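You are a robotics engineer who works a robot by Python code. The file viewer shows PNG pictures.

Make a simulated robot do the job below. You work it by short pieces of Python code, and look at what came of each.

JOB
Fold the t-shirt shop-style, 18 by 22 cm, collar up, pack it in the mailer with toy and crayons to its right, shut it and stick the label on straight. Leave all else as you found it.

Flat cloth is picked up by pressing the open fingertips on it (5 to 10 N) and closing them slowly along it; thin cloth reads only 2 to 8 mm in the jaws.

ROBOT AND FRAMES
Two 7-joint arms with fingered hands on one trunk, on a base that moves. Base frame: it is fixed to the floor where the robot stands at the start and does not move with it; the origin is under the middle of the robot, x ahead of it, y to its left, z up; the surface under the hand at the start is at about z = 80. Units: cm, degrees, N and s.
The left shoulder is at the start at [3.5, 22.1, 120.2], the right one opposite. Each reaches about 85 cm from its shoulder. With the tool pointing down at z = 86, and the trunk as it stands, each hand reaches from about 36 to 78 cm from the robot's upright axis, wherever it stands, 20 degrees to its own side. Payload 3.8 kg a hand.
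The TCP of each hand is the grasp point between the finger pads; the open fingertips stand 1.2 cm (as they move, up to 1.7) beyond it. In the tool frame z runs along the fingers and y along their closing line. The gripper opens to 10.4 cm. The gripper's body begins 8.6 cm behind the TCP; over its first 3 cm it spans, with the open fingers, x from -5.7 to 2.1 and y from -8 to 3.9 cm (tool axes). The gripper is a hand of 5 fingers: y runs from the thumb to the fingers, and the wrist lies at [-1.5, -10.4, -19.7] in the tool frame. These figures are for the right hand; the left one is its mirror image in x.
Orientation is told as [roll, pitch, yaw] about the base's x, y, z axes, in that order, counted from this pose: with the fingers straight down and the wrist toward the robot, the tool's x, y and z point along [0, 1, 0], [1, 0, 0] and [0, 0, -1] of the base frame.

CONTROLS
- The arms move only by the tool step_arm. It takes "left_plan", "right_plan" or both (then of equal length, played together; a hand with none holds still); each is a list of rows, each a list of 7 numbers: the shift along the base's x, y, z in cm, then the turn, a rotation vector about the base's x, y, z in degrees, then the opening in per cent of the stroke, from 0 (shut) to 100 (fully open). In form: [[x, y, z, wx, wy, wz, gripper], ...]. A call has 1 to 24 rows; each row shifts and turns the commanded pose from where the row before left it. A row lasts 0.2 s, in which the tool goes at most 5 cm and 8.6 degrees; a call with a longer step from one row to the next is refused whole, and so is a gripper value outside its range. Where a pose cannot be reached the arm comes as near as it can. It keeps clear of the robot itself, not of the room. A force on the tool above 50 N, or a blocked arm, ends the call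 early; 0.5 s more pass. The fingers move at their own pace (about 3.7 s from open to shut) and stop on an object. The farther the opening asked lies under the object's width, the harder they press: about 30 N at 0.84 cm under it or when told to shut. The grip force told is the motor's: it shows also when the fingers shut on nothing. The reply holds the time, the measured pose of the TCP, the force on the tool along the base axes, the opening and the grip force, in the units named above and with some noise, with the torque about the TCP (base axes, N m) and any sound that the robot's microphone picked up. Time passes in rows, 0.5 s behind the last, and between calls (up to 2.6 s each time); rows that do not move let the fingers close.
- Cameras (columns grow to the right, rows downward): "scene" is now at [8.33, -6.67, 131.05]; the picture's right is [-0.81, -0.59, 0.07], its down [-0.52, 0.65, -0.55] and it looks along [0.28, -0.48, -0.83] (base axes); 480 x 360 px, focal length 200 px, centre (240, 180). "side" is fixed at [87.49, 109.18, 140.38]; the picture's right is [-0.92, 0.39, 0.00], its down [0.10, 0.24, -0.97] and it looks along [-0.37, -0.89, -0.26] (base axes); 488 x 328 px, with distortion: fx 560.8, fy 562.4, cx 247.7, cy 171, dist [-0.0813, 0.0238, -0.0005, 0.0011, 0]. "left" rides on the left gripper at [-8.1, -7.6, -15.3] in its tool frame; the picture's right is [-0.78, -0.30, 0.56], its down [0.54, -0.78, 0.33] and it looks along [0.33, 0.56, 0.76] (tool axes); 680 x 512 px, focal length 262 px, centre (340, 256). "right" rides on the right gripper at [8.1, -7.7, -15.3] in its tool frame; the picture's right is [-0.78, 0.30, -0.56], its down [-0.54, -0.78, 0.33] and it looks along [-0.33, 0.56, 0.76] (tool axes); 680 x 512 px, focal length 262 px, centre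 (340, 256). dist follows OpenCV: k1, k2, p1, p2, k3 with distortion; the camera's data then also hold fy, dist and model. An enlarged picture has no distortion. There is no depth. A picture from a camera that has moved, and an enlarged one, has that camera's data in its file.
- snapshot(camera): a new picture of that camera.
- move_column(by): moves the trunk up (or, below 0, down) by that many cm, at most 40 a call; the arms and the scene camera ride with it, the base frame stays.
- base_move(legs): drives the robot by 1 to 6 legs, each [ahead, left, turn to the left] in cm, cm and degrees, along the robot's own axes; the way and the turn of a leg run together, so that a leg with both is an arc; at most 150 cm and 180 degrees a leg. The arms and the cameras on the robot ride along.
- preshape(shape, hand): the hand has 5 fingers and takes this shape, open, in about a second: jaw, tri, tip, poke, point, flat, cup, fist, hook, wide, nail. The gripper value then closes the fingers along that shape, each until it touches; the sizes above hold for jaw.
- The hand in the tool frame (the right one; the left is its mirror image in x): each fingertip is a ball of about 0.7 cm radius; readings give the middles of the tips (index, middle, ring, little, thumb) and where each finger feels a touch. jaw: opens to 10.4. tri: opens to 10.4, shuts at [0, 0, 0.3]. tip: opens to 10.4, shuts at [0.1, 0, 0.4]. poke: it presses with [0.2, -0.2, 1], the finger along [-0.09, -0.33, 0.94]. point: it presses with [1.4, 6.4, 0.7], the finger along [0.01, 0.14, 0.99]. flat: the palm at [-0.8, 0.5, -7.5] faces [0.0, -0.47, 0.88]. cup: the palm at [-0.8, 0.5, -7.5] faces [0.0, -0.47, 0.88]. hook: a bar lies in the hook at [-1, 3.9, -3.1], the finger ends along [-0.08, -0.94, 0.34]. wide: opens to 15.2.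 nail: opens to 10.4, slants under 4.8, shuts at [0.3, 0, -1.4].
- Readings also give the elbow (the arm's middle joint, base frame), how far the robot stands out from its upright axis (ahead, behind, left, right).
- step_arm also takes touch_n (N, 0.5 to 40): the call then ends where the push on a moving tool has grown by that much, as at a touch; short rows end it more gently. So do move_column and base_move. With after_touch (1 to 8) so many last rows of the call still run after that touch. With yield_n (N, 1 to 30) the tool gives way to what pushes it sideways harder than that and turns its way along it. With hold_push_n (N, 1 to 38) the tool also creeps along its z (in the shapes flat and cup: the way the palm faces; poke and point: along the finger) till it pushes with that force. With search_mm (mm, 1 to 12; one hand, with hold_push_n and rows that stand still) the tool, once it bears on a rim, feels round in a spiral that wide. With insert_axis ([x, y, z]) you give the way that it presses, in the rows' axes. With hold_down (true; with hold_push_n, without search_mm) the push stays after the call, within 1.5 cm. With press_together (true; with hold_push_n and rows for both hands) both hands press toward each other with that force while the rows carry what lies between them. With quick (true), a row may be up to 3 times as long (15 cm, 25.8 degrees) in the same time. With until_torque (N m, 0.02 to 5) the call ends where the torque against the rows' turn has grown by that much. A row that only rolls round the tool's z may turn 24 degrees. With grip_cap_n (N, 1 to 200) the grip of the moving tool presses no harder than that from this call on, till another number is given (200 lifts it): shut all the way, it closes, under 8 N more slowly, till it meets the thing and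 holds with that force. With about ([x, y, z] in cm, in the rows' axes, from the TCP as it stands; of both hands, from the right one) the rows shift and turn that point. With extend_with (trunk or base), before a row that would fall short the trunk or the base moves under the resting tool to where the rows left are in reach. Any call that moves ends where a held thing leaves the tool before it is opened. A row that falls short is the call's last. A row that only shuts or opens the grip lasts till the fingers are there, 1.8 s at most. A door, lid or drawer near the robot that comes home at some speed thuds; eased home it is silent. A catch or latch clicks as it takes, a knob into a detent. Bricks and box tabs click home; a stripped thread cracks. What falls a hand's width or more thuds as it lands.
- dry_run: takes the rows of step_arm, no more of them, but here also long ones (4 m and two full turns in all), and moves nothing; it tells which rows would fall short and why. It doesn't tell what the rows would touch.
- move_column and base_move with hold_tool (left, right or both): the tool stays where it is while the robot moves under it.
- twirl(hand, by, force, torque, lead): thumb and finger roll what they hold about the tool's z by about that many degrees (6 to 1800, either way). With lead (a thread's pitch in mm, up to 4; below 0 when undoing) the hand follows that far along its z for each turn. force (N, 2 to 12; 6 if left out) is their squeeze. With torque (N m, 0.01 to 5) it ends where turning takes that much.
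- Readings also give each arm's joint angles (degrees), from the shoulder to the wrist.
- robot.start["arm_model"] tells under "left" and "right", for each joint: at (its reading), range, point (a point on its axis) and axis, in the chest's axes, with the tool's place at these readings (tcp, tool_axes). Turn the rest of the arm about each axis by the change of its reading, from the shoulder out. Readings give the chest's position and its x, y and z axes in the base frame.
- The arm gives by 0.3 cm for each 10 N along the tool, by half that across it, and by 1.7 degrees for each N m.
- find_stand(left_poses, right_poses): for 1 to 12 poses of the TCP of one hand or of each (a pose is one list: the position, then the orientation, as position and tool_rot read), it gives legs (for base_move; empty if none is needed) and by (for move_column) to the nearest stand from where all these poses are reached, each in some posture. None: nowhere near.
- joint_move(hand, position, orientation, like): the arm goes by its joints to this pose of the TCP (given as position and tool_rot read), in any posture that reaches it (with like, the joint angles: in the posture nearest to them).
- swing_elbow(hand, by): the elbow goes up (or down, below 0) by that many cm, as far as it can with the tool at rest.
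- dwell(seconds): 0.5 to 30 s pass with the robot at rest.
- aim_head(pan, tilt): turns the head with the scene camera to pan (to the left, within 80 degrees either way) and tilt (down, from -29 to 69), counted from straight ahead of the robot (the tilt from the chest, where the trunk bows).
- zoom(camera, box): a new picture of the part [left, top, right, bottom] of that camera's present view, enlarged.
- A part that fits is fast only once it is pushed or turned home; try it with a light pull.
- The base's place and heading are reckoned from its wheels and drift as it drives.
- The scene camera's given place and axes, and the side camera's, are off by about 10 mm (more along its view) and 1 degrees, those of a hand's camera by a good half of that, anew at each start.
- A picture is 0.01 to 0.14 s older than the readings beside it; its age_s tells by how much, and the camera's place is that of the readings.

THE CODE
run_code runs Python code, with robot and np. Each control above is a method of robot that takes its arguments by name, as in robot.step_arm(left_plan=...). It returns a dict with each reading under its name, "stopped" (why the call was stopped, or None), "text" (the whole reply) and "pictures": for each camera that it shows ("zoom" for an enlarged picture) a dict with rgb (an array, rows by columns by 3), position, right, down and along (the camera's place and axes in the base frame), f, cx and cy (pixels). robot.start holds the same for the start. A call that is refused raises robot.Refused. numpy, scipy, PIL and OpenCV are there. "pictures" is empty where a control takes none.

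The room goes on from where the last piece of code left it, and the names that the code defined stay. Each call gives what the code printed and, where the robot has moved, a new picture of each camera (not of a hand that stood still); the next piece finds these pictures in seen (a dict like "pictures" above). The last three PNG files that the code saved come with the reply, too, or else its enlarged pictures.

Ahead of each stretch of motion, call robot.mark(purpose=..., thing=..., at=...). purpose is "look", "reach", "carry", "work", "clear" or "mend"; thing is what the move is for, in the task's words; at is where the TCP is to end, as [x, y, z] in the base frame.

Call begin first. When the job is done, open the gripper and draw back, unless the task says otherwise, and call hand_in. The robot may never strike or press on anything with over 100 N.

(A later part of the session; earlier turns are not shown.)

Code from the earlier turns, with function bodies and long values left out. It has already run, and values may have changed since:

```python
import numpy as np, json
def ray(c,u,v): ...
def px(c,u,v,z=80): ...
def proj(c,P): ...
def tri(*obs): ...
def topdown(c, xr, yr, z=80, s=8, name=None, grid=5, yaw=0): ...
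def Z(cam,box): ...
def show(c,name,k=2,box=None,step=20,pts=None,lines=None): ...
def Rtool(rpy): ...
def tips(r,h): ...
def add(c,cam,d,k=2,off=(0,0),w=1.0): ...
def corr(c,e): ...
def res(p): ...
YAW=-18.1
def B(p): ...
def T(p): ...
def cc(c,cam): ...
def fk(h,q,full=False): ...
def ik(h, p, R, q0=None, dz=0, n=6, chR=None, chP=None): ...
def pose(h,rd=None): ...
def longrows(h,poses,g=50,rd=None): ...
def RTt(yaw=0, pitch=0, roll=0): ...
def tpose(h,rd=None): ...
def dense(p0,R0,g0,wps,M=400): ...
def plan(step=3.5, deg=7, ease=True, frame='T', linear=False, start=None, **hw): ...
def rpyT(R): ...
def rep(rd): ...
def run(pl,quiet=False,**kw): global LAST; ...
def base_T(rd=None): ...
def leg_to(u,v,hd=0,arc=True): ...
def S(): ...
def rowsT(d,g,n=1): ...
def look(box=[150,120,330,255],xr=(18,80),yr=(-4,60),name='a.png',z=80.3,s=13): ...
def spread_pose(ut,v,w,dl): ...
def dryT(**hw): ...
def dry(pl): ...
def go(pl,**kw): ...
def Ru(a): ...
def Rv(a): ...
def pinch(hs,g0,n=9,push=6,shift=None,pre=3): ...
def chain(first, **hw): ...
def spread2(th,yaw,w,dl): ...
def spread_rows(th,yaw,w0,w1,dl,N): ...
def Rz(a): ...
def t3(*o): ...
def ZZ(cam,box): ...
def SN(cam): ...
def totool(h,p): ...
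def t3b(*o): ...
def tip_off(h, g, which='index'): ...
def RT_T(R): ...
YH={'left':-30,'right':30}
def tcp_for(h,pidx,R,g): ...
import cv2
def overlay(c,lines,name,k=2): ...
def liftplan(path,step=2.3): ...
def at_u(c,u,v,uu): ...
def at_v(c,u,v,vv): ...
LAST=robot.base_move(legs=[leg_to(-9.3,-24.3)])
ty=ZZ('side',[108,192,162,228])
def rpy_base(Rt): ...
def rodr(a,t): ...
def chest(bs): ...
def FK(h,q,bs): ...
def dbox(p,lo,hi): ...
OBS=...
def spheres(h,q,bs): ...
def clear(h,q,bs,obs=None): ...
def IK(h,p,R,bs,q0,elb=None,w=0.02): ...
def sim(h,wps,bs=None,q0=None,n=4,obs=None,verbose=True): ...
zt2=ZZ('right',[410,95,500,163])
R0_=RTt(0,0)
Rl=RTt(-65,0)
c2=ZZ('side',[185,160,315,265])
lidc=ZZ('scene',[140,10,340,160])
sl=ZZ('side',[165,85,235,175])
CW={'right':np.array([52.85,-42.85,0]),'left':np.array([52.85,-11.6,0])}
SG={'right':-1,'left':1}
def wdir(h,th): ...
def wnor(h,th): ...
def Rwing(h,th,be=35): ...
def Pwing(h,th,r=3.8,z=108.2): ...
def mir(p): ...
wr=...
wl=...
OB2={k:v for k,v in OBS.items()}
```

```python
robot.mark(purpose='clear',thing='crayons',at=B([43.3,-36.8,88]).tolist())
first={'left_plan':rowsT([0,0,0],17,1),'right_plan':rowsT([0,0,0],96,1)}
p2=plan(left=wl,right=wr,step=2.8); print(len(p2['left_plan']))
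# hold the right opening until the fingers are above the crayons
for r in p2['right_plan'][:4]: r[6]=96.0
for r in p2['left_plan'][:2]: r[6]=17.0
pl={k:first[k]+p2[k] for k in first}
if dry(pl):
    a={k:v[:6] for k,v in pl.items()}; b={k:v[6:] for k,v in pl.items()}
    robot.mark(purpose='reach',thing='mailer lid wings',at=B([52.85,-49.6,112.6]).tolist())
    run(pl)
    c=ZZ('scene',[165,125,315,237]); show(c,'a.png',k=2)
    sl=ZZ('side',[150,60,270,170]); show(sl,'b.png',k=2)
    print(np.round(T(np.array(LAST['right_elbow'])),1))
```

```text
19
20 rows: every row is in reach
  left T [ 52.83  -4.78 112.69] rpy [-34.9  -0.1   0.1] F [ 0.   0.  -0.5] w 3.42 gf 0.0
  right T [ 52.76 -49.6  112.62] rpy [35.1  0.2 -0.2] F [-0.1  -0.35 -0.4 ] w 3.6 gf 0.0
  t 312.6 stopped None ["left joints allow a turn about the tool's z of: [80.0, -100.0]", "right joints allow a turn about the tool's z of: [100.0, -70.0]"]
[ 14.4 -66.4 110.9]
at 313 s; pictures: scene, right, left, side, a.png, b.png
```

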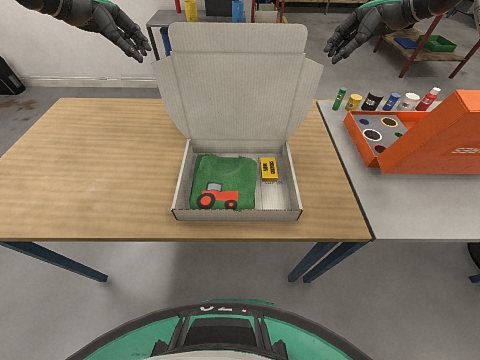

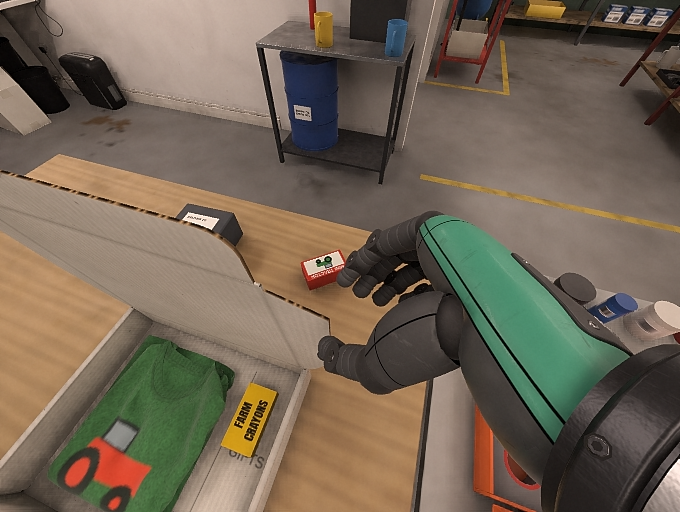

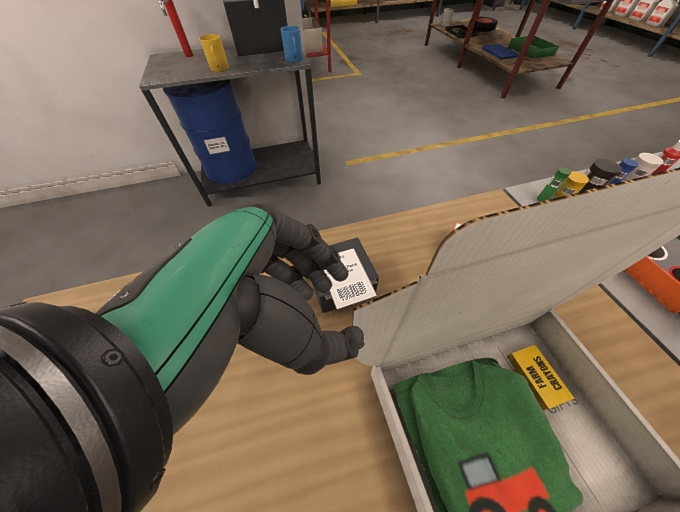

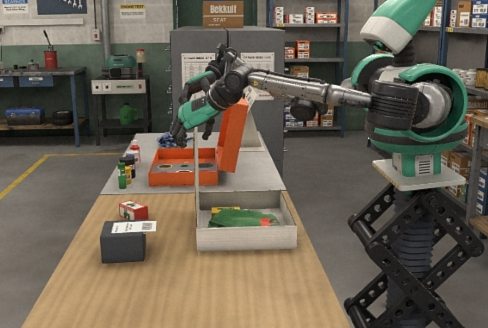

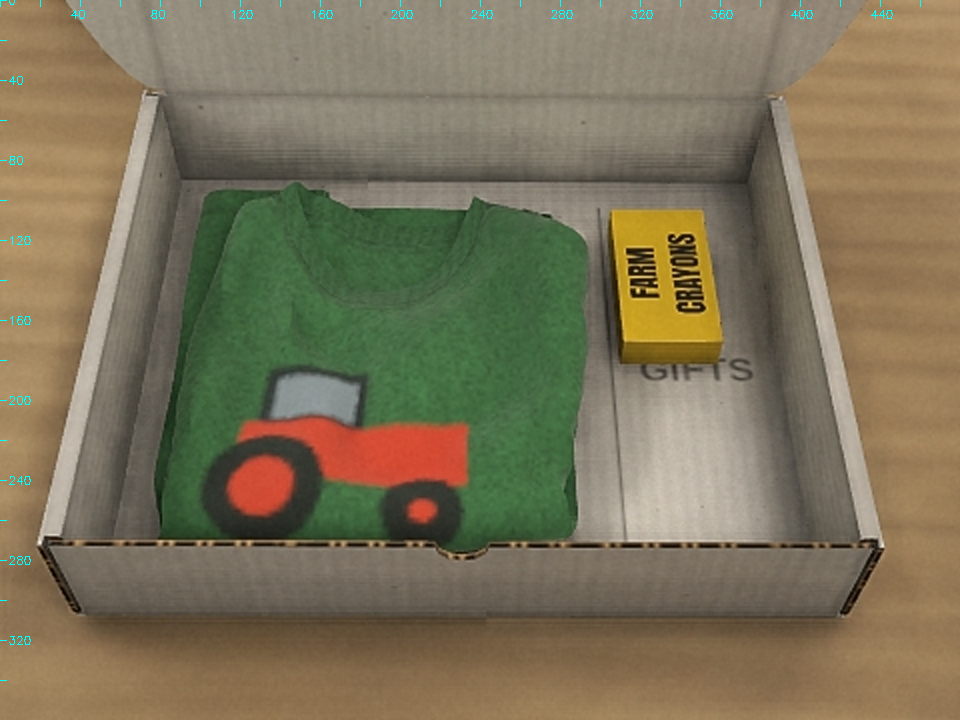

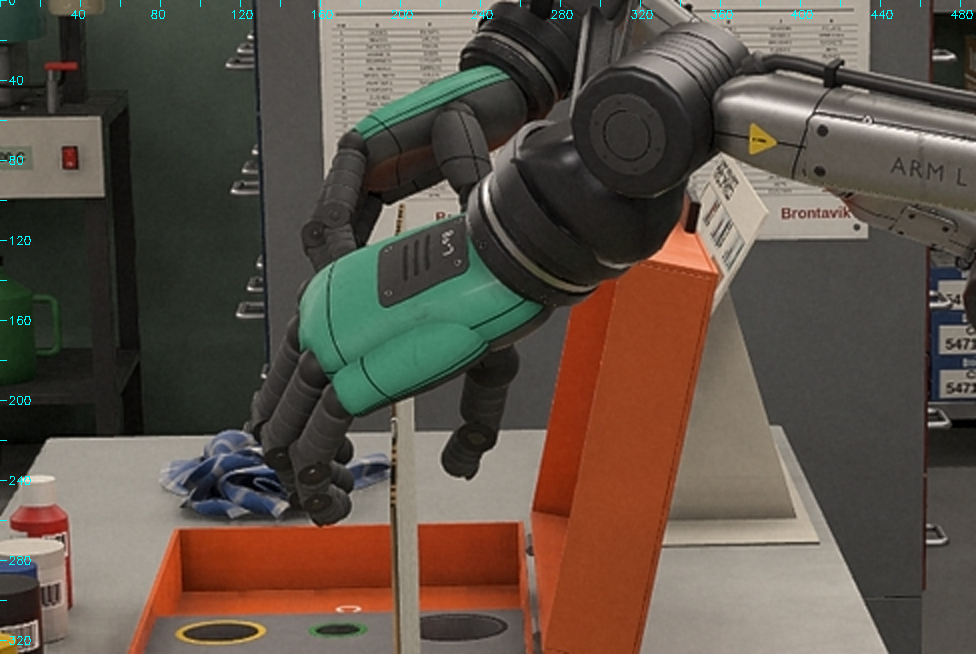

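```python
s=S(); L_,R_=s['left'],s['right']
zt3=ZZ('right',[285,235,365,295]); show(zt3,'a.png',k=1.5,step=40)
zp=ZZ('right',[30,320,290,512]); topdown(zp,(26,54),(-46,-10),z=81.5,s=26,name='b.png',grid=2,yaw=YAW)
zp2=ZZ('left',[370,330,620,512]); topdown(zp2,(26,54),(-46,-10),z=81.5,s=26,name='c.png',grid=2,yaw=YAW)
print('wingR',t3((R_,330,319),(lidc,441.5,132.5)),'wingL',t3((L_,355,309),(lidc,26.5,127.5)))
```

```text
wingR (array([ 53.14, -48.48, 109.71]), array([0.07, 0.07])) wingL (array([ 53.39,  -6.21, 109.78]), array([0.08, 0.08]))
at 313 s; pictures: a.png, b.png, c.png
```

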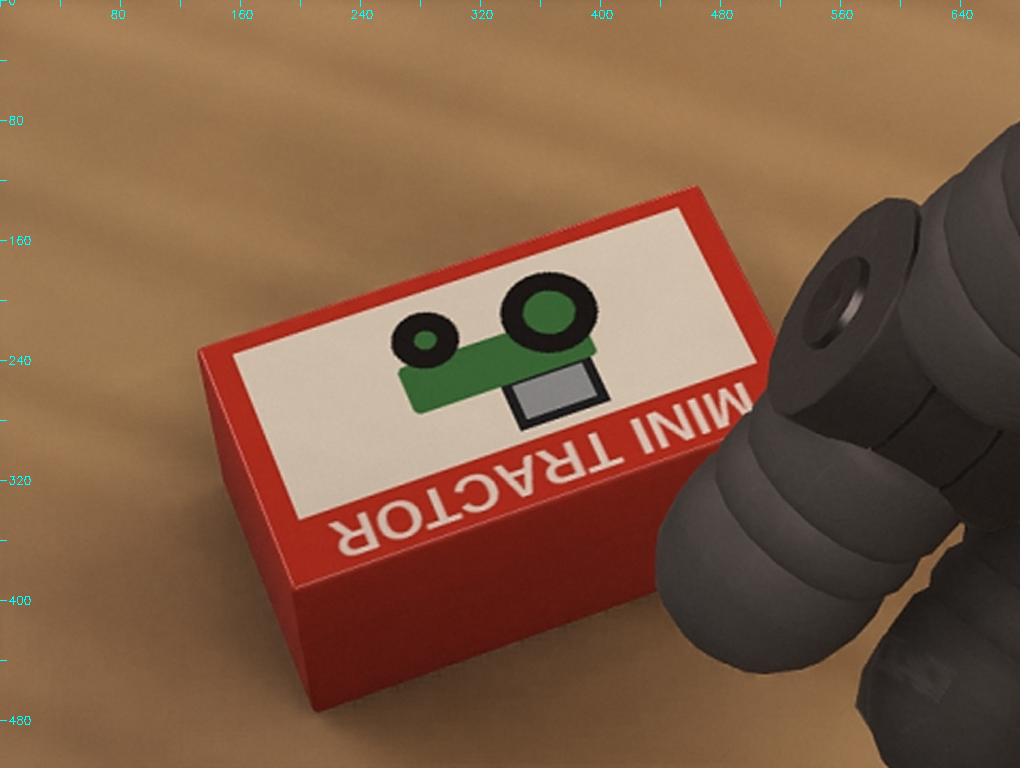

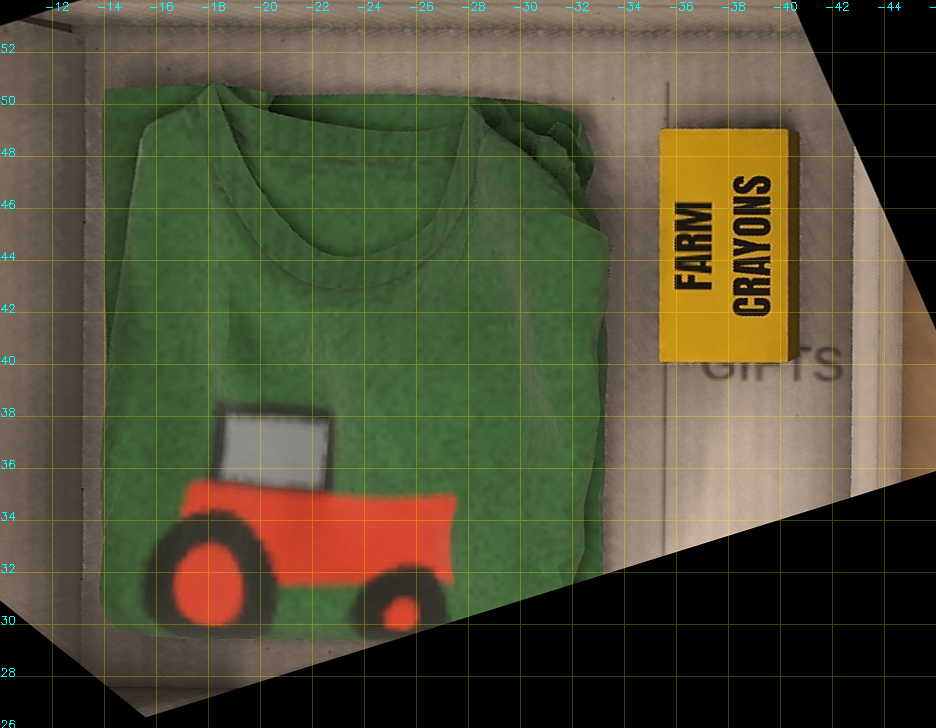

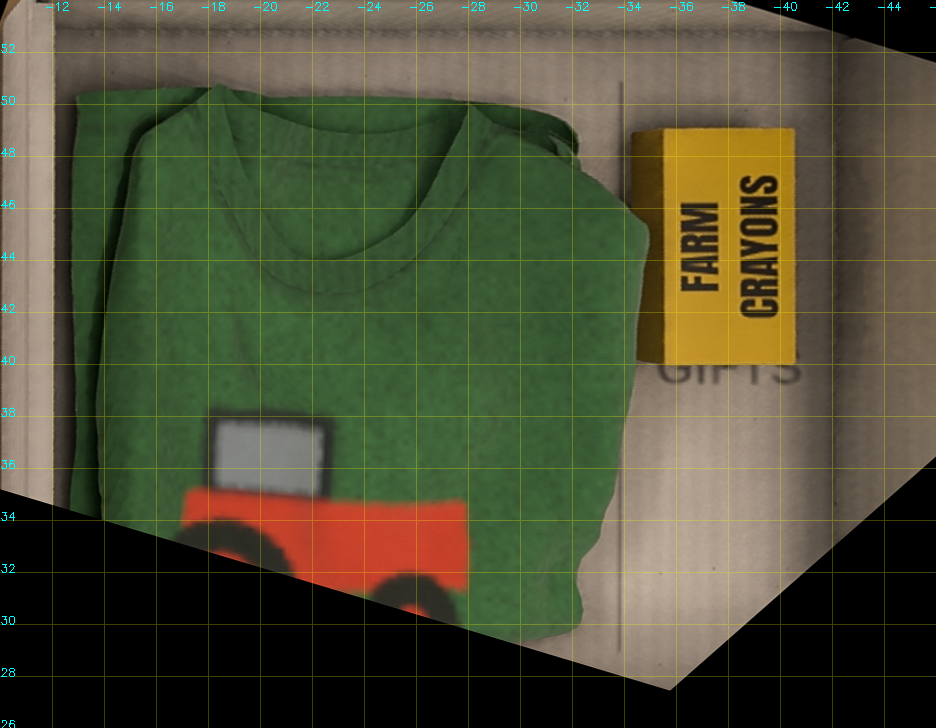

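```python
P=np.array([T(px(zt3,u,v,83.75)) for u,v in [(132,233),(465,123.5),(196,393)]]); print('toy',np.round(P,2),np.round((P[1]+P[2])/2,2),np.round(np.linalg.norm(P[1]-P[0]),2),np.round(np.linalg.norm(P[2]-P[0]),2),np.degrees(np.arctan2(*(P[1]-P[0])[1::-1])))
CW={'right':np.array([53.1,-43.0,0]),'left':np.array([53.25,-11.6,0])}
robot.mark(purpose='reach',thing='mailer lid wings',at=B(Pwing('right',0)).tolist())
pl=plan(step=1.3,**{h:[(Pwing(h,0)+[0,SG[h]*0.9,1.3],Rwing(h,0),24),(Pwing(h,0),Rwing(h,0),16)] for h in YH})
for h in YH: pl[h+'_plan']+=rowsT([0,0,0],0,1)
go(pl,grip_cap_n=4)
for h in YH: print(h,np.round(T(np.array(tips(LAST,h))),2))
sl=ZZ('side',[150,60,270,170]); show(sl,'b.png',k=2)
```

```text
toy [[ 72.57 -35.03  83.75]
 [ 78.33 -41.82  83.75]
 [ 68.85 -38.18  83.75]] [ 73.59 -40.    83.75] 8.9 4.87 -49.69304260542224
7 rows: every row is in reach
  left T [ 53.23  -7.83 108.11] rpy [-34.8   0.   -0.3] F [-0.35  0.41  0.  ] w 0.0 gf 3.7
  right T [ 53.12 -46.84 108.15] rpy [35.1  0.2  0.2] F [ 0.28 -0.86 -0.4 ] w 0.0 gf 3.9
  t 315.6 stopped None ['left_touch: [[-0.6, -0.06, 0.37], [1.1, -0.05, 0.58], [2.42, -0.12, 0.33], -, [0.04, -0.34, 0.28]]', 'right_touch: [[0.63, -0.01, 0.56], [-1.06, -0.04, 0.39], [-2.44, -0.1, 0.75], -, [-0.02, -0.28, 0.26]]', "left joints allow a turn about the tool's z of: [80.0, -110.0]", "right joints allow a turn about the tool's z of: [100.0, -70.0]"]
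left [[ 53.75  -8.6  108.15]
 [ 53.73  -7.19 107.08]
 [ 53.58  -5.55 106.51]
 [ 53.45  -3.68 106.59]
 [ 52.34  -7.98 107.86]]
right [[ 53.65 -46.07 108.07]
 [ 53.8  -47.48 107.19]
 [ 53.2  -49.04 106.49]
 [ 53.19 -51.02 106.66]
 [ 52.26 -46.67 107.91]]
at 316 s; pictures: scene, right, left, side, b.png
```

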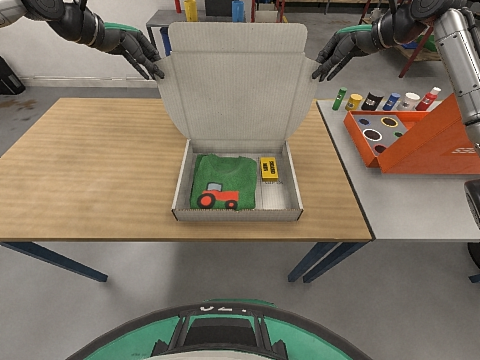

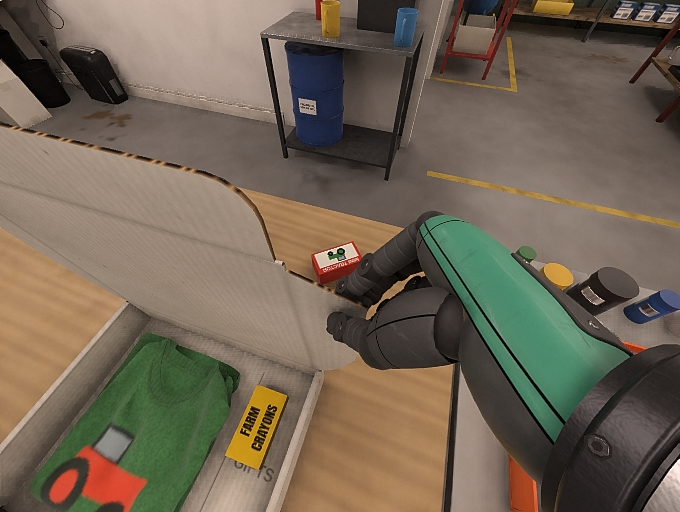

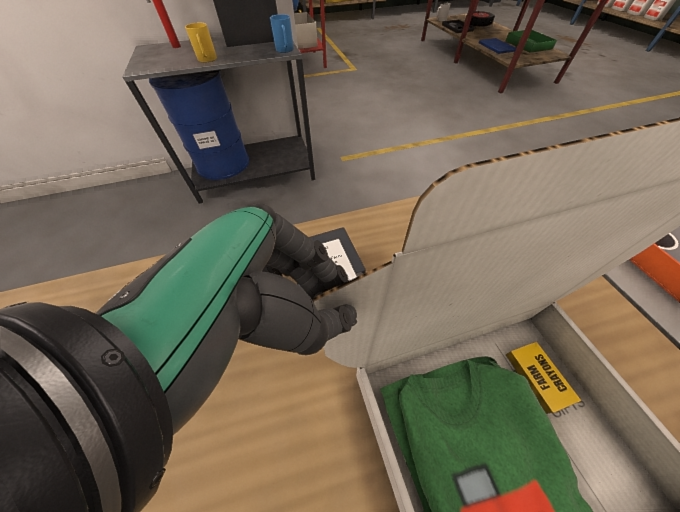

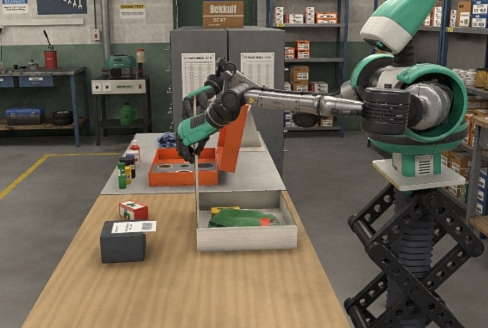

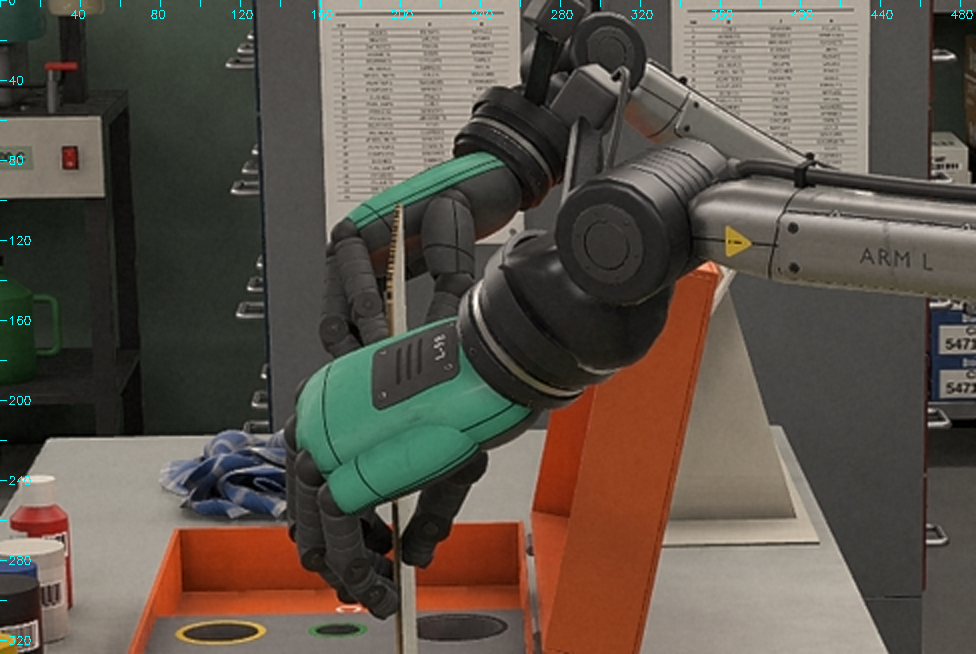

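```python
CW={'right':np.array([52.9,-43.0,0]),'left':np.array([53.0,-11.6,0])}
P0={h:tpose(h) for h in YH}
def wingpose(h,th):
    Rr=rodr(np.array([0,0,1.]),np.radians(SG[h]*th)); p,R=P0[h]
    return CW[h]+Rr@(p-CW[h]),Rr@R
robot.mark(purpose='work',thing='mailer lid wings',at=B(wingpose('right',66)[0]).tolist())
pl=plan(step=1.0,deg=5.5,**{h:[(*wingpose(h,t),0) for t in (11,22,33,44,55,66)] for h in YH}); print(len(pl['left_plan']))
go(pl,touch_n=12) if 0 else go(pl)
print(LAST['left_torque'],LAST['right_torque'],LAST['right_joint angles'])
sl=ZZ('side',[150,80,330,260]); show(sl,'b.png',k=2)
c=ZZ('scene',[130,0,350,230]); show(c,'a.png',k=2)
```

```text
14
14 rows: every row is in reach
  left T [ 49.72  -9.52 108.19] rpy [-35.3   0.   66.3] F [-0.37  6.3  -0.3 ] w 0.0 gf 4.1
  right T [ 49.48 -45.   108.23] rpy [ 35.2  -0.2 -66. ] F [-1.11 -5.62  0.6 ] w 0.0 gf 3.8
  t 318.9 stopped None ['left_touch: [[-0.53, 0.11, 0.37], [1.17, 0.27, 0.56], [2.44, 0.55, 0.32], -, [-0.2, -0.25, 0.46]]', 'right_touch: [[0.59, 0.11, 0.38], [-1.24, 0.34, 0.27], [-2.44, 0.14, 0.87], -, [0.24, -0.12, 0.35]]', "left joints allow a turn about the tool's z of: [120.0, -50.0]", "right joints allow a turn about the tool's z of: [60.0, -100.0]"]
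[0.08, -0.08, -0.04] [-0.08, 0.1, 0.07] [58.0, 31.8, -41.0, 108.7, 13.3, -106.3, 110.0]
at 319 s; pictures: scene, right, left, side, b.png, a.png
```

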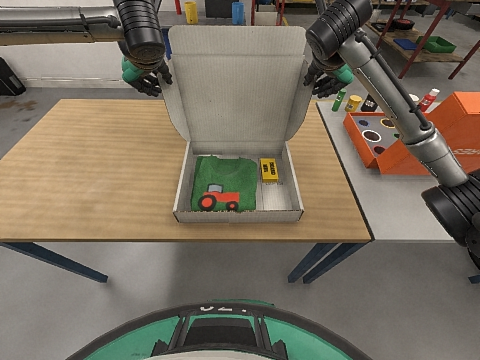

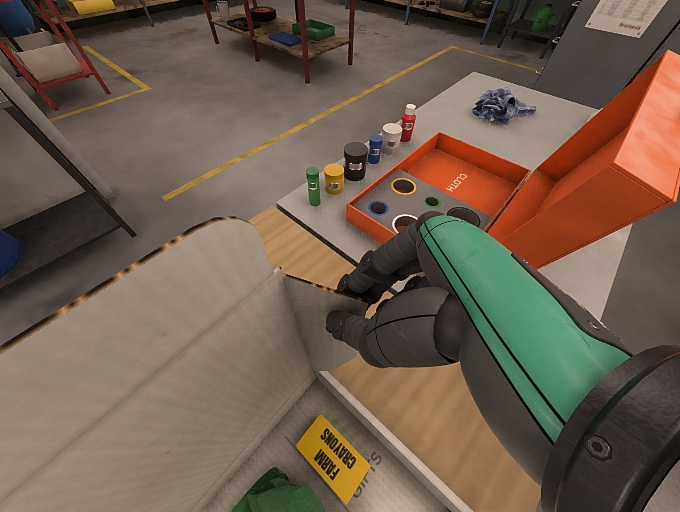

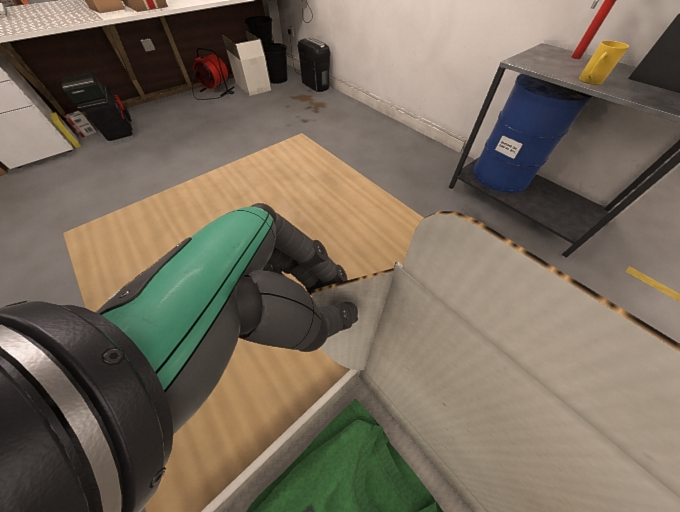

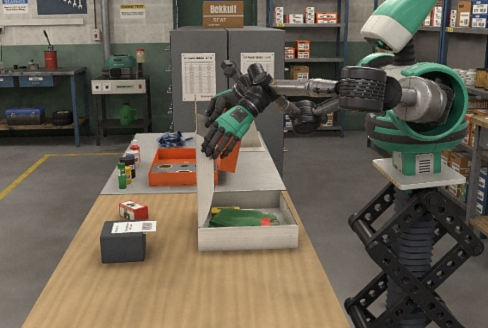

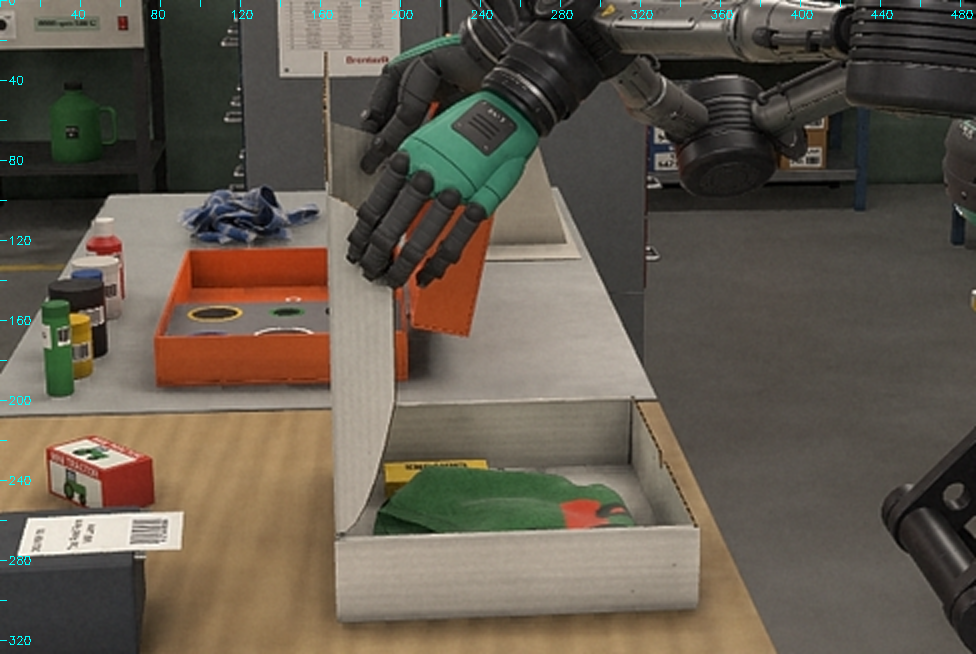

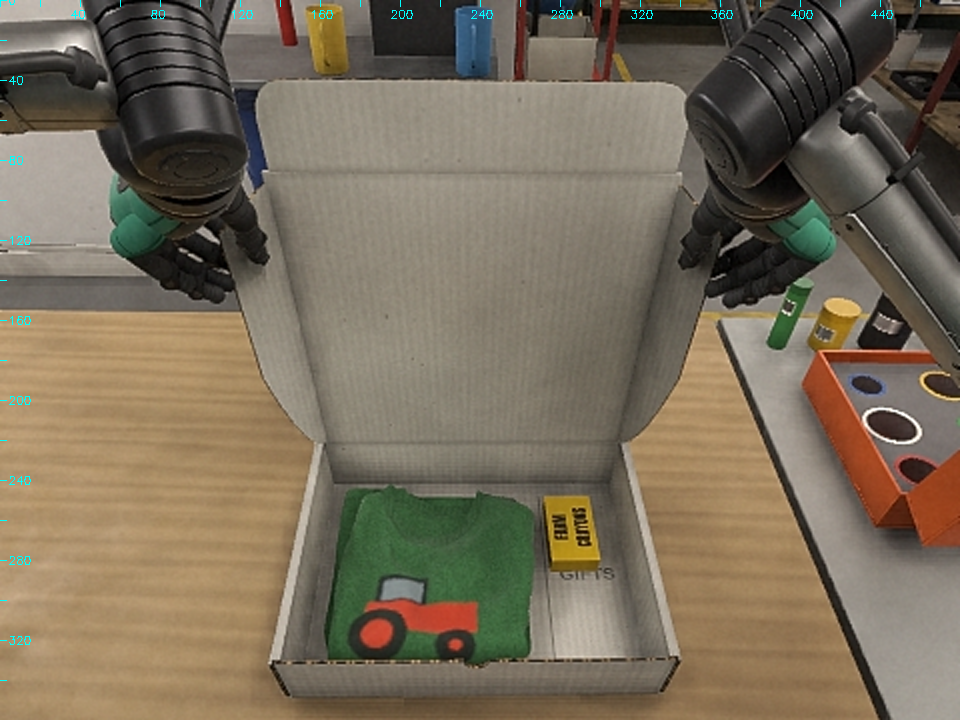

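```python
def wingM(h):
    p=tpose(h)[0]-CW[h]; F=T(np.array(LAST[h+'_ft_force'])); return round((p[0]*F[1]-p[1]*F[0])/100+LAST[h+'_torque'][2],3)
robot.mark(purpose='work',thing='mailer lid wings',at=B(wingpose('right',100)[0]).tolist())
pl=plan(step=0.45,deg=5.5,**{h:[(wingpose(h,t)[0],wingpose(h,th)[1],0) for t,th in ((77,70),(88,73),(100,76))] for h in YH}); print(len(pl['left_plan']))
go(pl)
print([wingM(h) for h in YH],LAST['right_joint angles'])
sl=ZZ('side',[150,80,330,260]); show(sl,'b.png',k=2)
c=ZZ('scene',[130,0,350,230]); show(c,'a.png',k=2)
```

```text
7
7 rows: every row is in reach
  left T [ 49.33 -12.02 108.19] rpy [-35.   -0.2  75.6] F [-0.59  6.96  0.8 ] w 0.0 gf 3.7
  right T [ 49.12 -42.63 108.21] rpy [ 35.3   0.2 -76.3] F [-0.35 -6.32  0.9 ] w 0.0 gf 4.1
  t 320.8 stopped None ['left_touch: [[-0.82, 0.58, 0.59], [0.91, 0.04, 0.58], -, -, [0.08, -0.2, 0.08]]', 'right_touch: [[0.72, 0.5, 0.65], [-0.96, -0.19, 0.32], -, -, [0.0, -0.2, 0.11]]', "left joints allow a turn about the tool's z of: [360.0, -30.0]", "right joints allow a turn about the tool's z of: [0.0, -120.0]"]
[np.float64(-0.238), np.float64(0.15)] [66.6, 27.7, -51.0, 104.2, 13.6, -115.3, 123.3]
at 321 s; pictures: scene, right, left, side, b.png, a.png
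```

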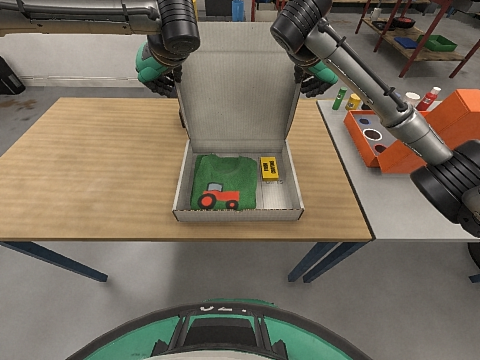

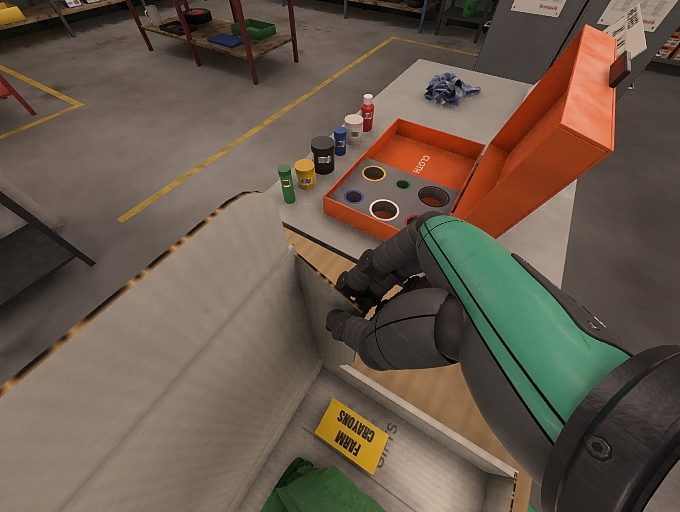

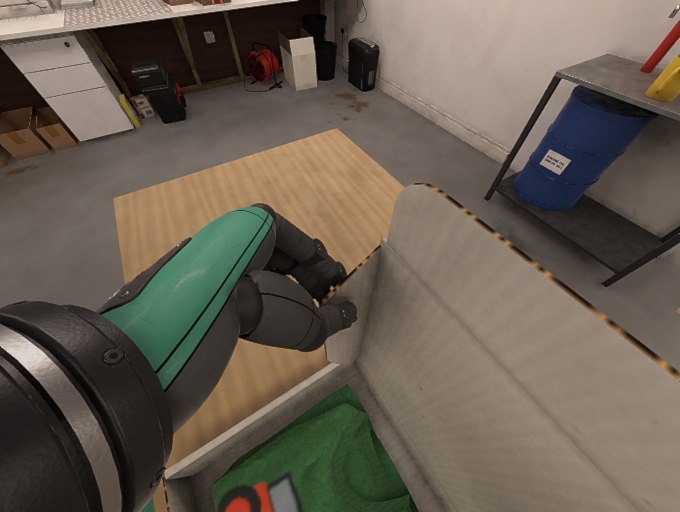

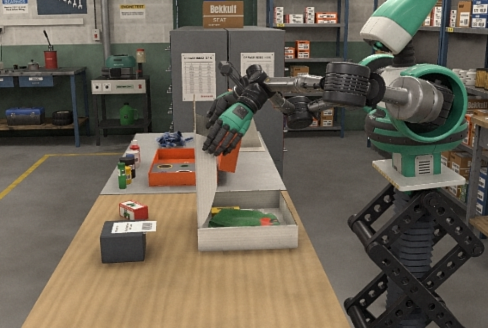

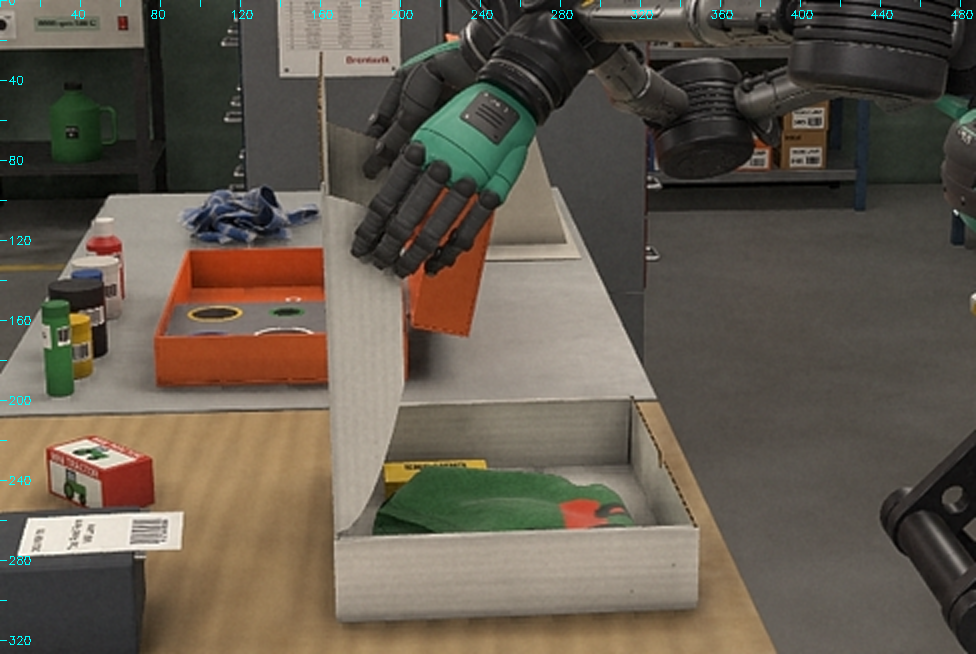

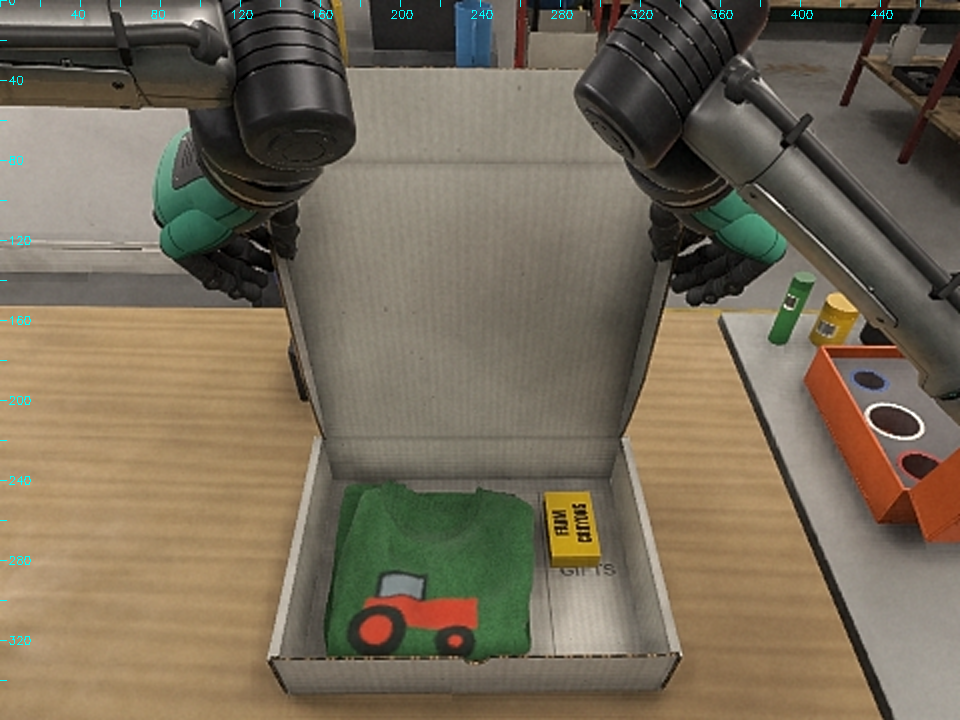

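```python
def wing_angles(zb=None):
    c=ZZ('scene',[150,70,330,205]); return c
w0=wing_angles(); show(w0,'a.png',k=2.5)
rows=rowsT([0,0,0],22,1)+rowsT([0,0,0],22,2)
go({'left_plan':rows,'right_plan':rows})
print([wingM(h) for h in YH])
w1=wing_angles(); show(w1,'b.png',k=2.5)
```

```text
3 rows: every row is in reach
  left T [ 49.22 -12.17 108.09] rpy [-34.6  -0.1  75.7] F [-0.61  4.43  0.1 ] w 2.27 gf 0.1
  right T [ 49.15 -42.41 108.08] rpy [ 34.9   0.3 -75.8] F [-0.18 -3.32 -0.5 ] w 2.4 gf 0.0
  t 323.5 stopped None ['left_touch: [[-0.64, 1.37, 0.5], [1.03, 1.0, 0.33], -, -, -]', 'right_touch: [[0.69, 1.37, 0.37], [-1.03, 1.09, 0.42], -, -, -]', "left joints allow a turn about the tool's z of: [360.0, -30.0]", "right joints allow a turn about the tool's z of: [0.0, -120.0]"]
[np.float64(-0.141), np.float64(0.086)]
at 324 s; pictures: scene, right, left, side, a.png, b.png
```

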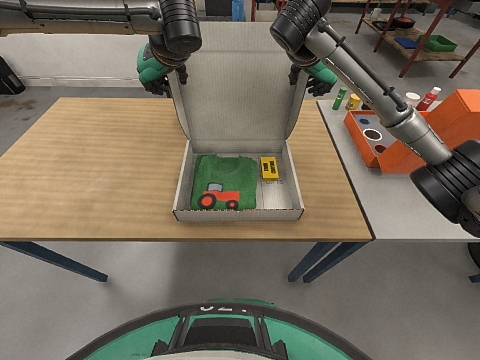

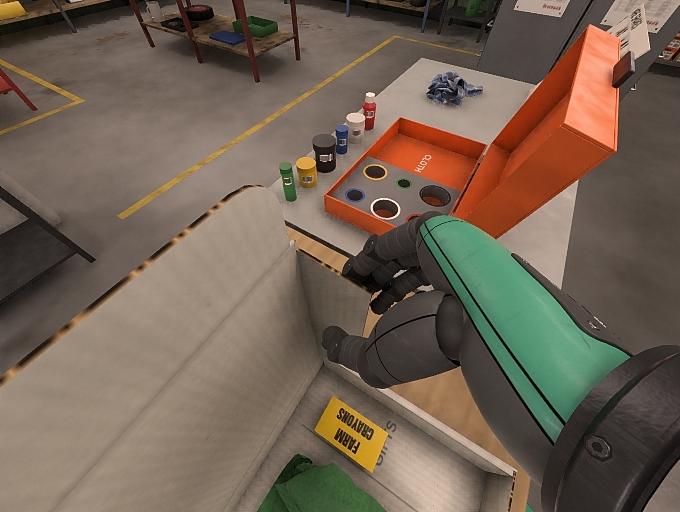

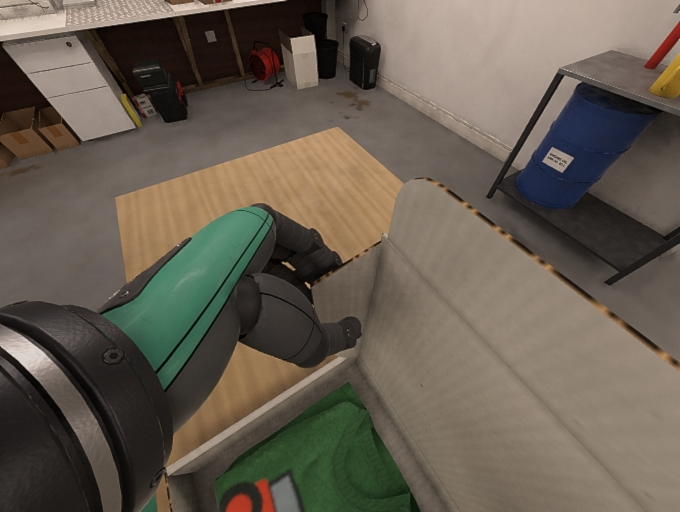

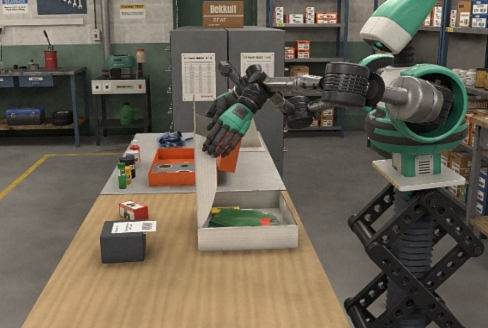

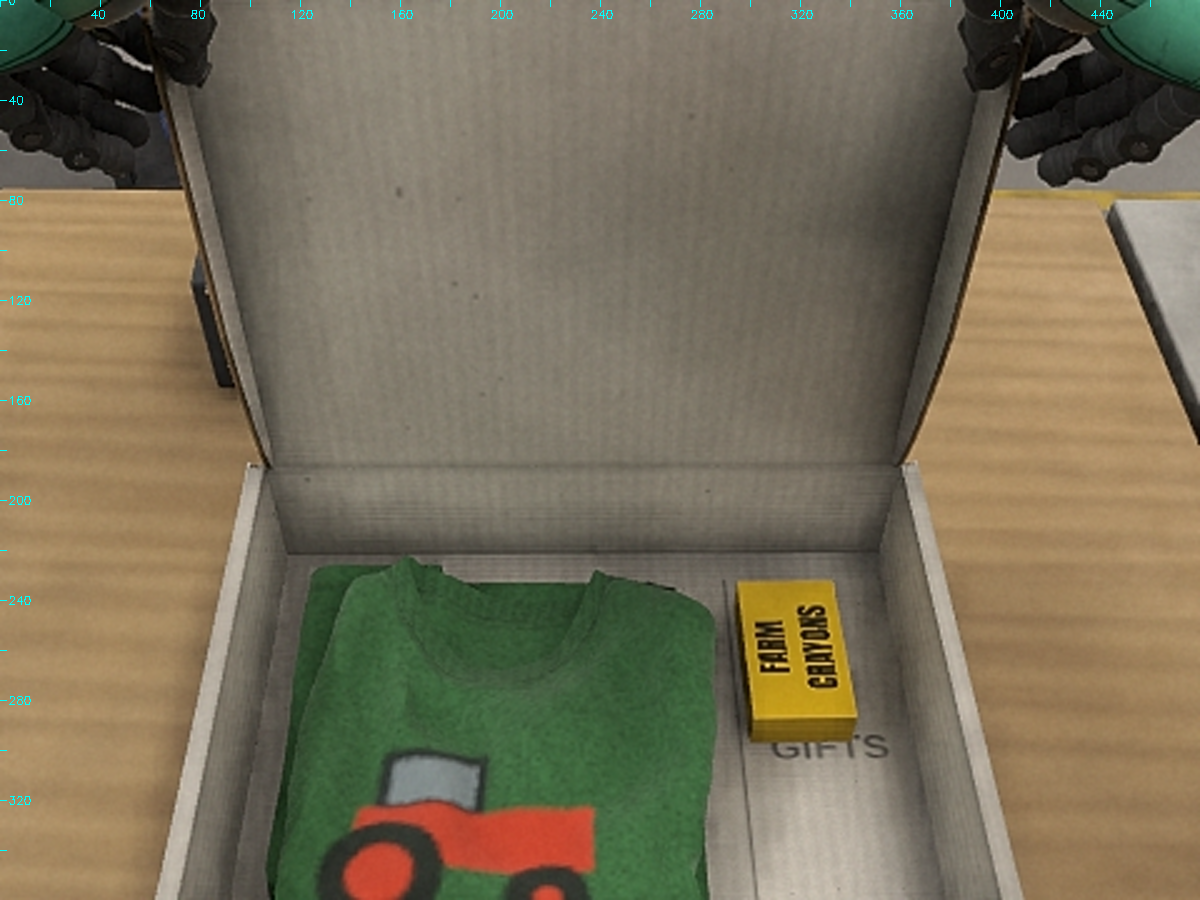

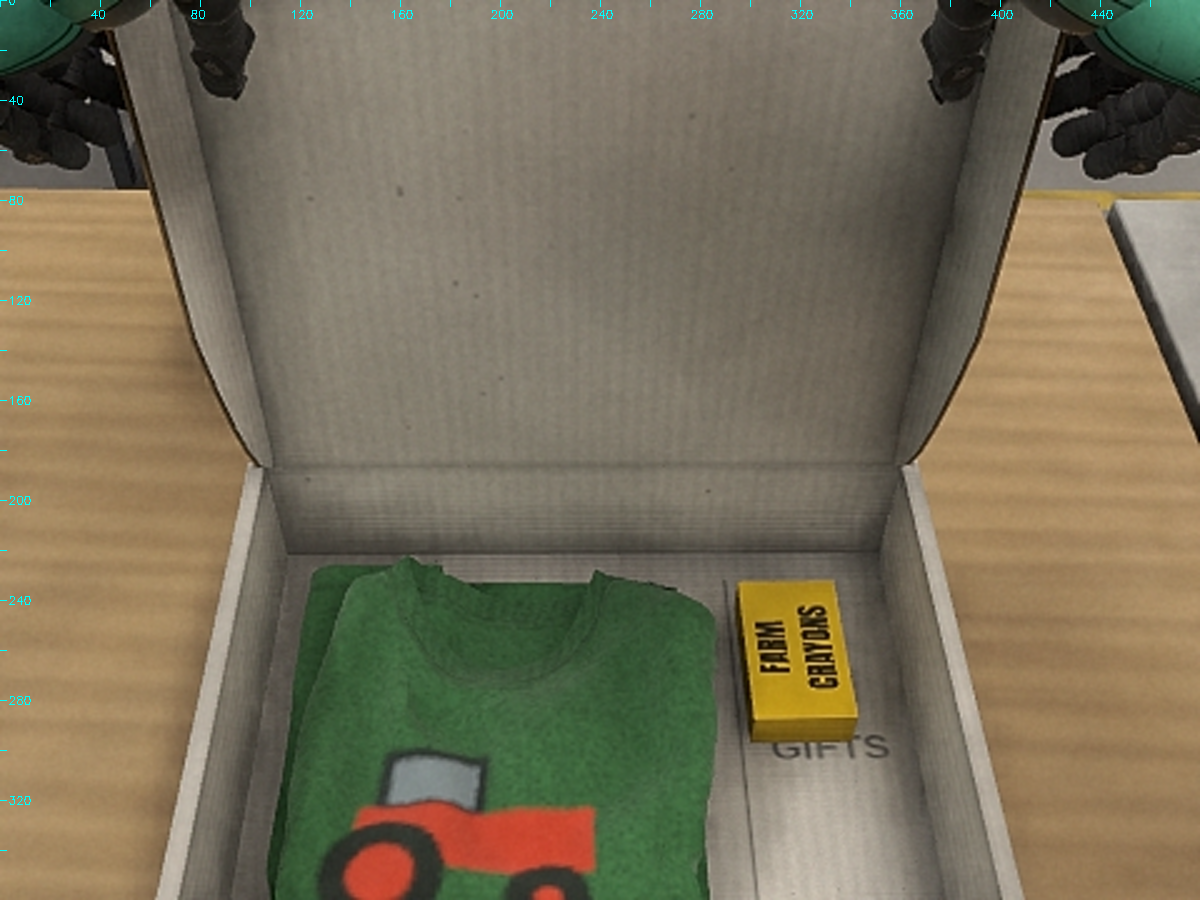

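```python
def ray(c,u,v):
    return T(np.array(c['position'])),T(np.array(c['along'])+np.array(c['right'])*(u-c['cx'])/c['f']+np.array(c['down'])*(v-c['cy'])/c['f'])
def wang(c,u,v,h,C=None,r=5.35):
    o,d=ray(c,u,v); C=CW[h] if C is None else C
    a=d[0]**2+d[1]**2; b=2*((o[0]-C[0])*d[0]+(o[1]-C[1])*d[1]); k=(o[0]-C[0])**2+(o[1]-C[1])**2-r*r
    t=(-b-np.sqrt(b*b-4*a*k))/(2*a); p=o+t*d
    return round(np.degrees(np.arctan2(C[0]-p[0],SG[h]*(p[1]-C[1])))%360,1),np.round(p,1).tolist()
print('box back corners',[np.round(T(px(w1,u,v,86.1)),2)[:2].tolist() for u,v in [(99,186),(366,185.5)]])
print('crease',at_u(w1,86,90,52.9),at_u(w1,382,92,52.9))
for c_,(a,b) in ((w0,(78,393.5)),(w1,(66,404.5))):
    print(wang(c_,a,95,'left',np.array([52.9,-11.75])),wang(c_,b,95,'right',np.array([52.8,-43.1])))
```

```text
box back corners [[53.08, 6.5], [63.87, -25.44]]
crease [ 52.9  -11.46  99.13] [ 52.9  -43.14  99.14]
(np.float64(95.1), [47.6, -12.2, 101.9]) (np.float64(94.5), [47.5, -42.7, 102.2])
(np.float64(82.3), [47.6, -11.0, 101.9]) (np.float64(83.4), [47.5, -43.7, 102.2])
at 324 s; pictures: none, as the robot has not moved
```

```python
rayT=ray
def ray(c,u,v):
    if 'dist' in c and c['dist'] is not None and np.any(np.array(c['dist'])!=0):
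        K=np.array([[c['f'],0,c['cx']],[0,c.get('fy',c['f']),c['cy']],[0,0,1.]])
        x,y=cv2.undistortPoints(np.array([[[u,v]]],float),K,np.array(c['dist'],float))[0,0]
    else: x,y=(u-c['cx'])/c['f'],(v-c['cy'])/c['f']
    d=np.array(c['along'])+np.array(c['right'])*x+np.array(c['down'])*y
    return np.array(c['position'],float),d/np.linalg.norm(d)
def wang(c,u,v,h,C=None,r=5.35):
    o,d=rayT(c,u,v); C=CW[h] if C is None else C
    a=d[0]**2+d[1]**2; b=2*((o[0]-C[0])*d[0]+(o[1]-C[1])*d[1]); k=(o[0]-C[0])**2+(o[1]-C[1])**2-r*r
    t=(-b-np.sqrt(b*b-4*a*k))/(2*a); p=o+t*d
    return round(np.degrees(np.arctan2(C[0]-p[0],SG[h]*(p[1]-C[1])))%360,1),np.round(p,1).tolist()
print('box back corners',[np.round(T(px(w1,u,v,86.1)),2)[:2].tolist() for u,v in [(99,186),(366,185.5)]], t3((zt2,557,293),(ty,216,72.5)))
robot.mark(purpose='work',thing='mailer lid wings',at=B([49.2,-40.7,108.1]).tolist())
wp={h:[(tpose(h)[0]+[0.1,-SG[h]*1.75,0],wingpose(h,71)[1],22)] for h in YH}
go(plan(step=0.45,**wp))
print([wingM(h) for h in YH])
w2=wing_angles(); show(w2,'a.png',k=2.5)
```

```text
box back corners [[52.48, -10.31], [52.81, -44.02]] (array([ 74.37, -44.2 ,  83.73]), array([0.15, 0.15]))
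5 rows: every row is in reach
  left T [ 49.3  -13.73 108.12] rpy [-34.8  -0.1  71. ] F [-0.08  7.65  0.  ] w 2.43 gf 0.0
  right T [ 49.23 -40.87 108.15] rpy [ 35.2   0.5 -71.2] F [-0.54 -6.07  0.3 ] w 2.36 gf 0.1
  t 325.0 stopped None ['left_touch: [[-0.89, 1.71, 0.72], -, -, -, -]', 'right_touch: [[0.98, 1.73, 0.61], -, -, -, -]', "left joints allow a turn about the tool's z of: [360.0, -40.0]", "right joints allow a turn about the tool's z of: [40.0, -110.0]"]
[np.float64(-0.195), np.float64(0.134)]
at 326 s; pictures: scene, right, left, side, a.png
```

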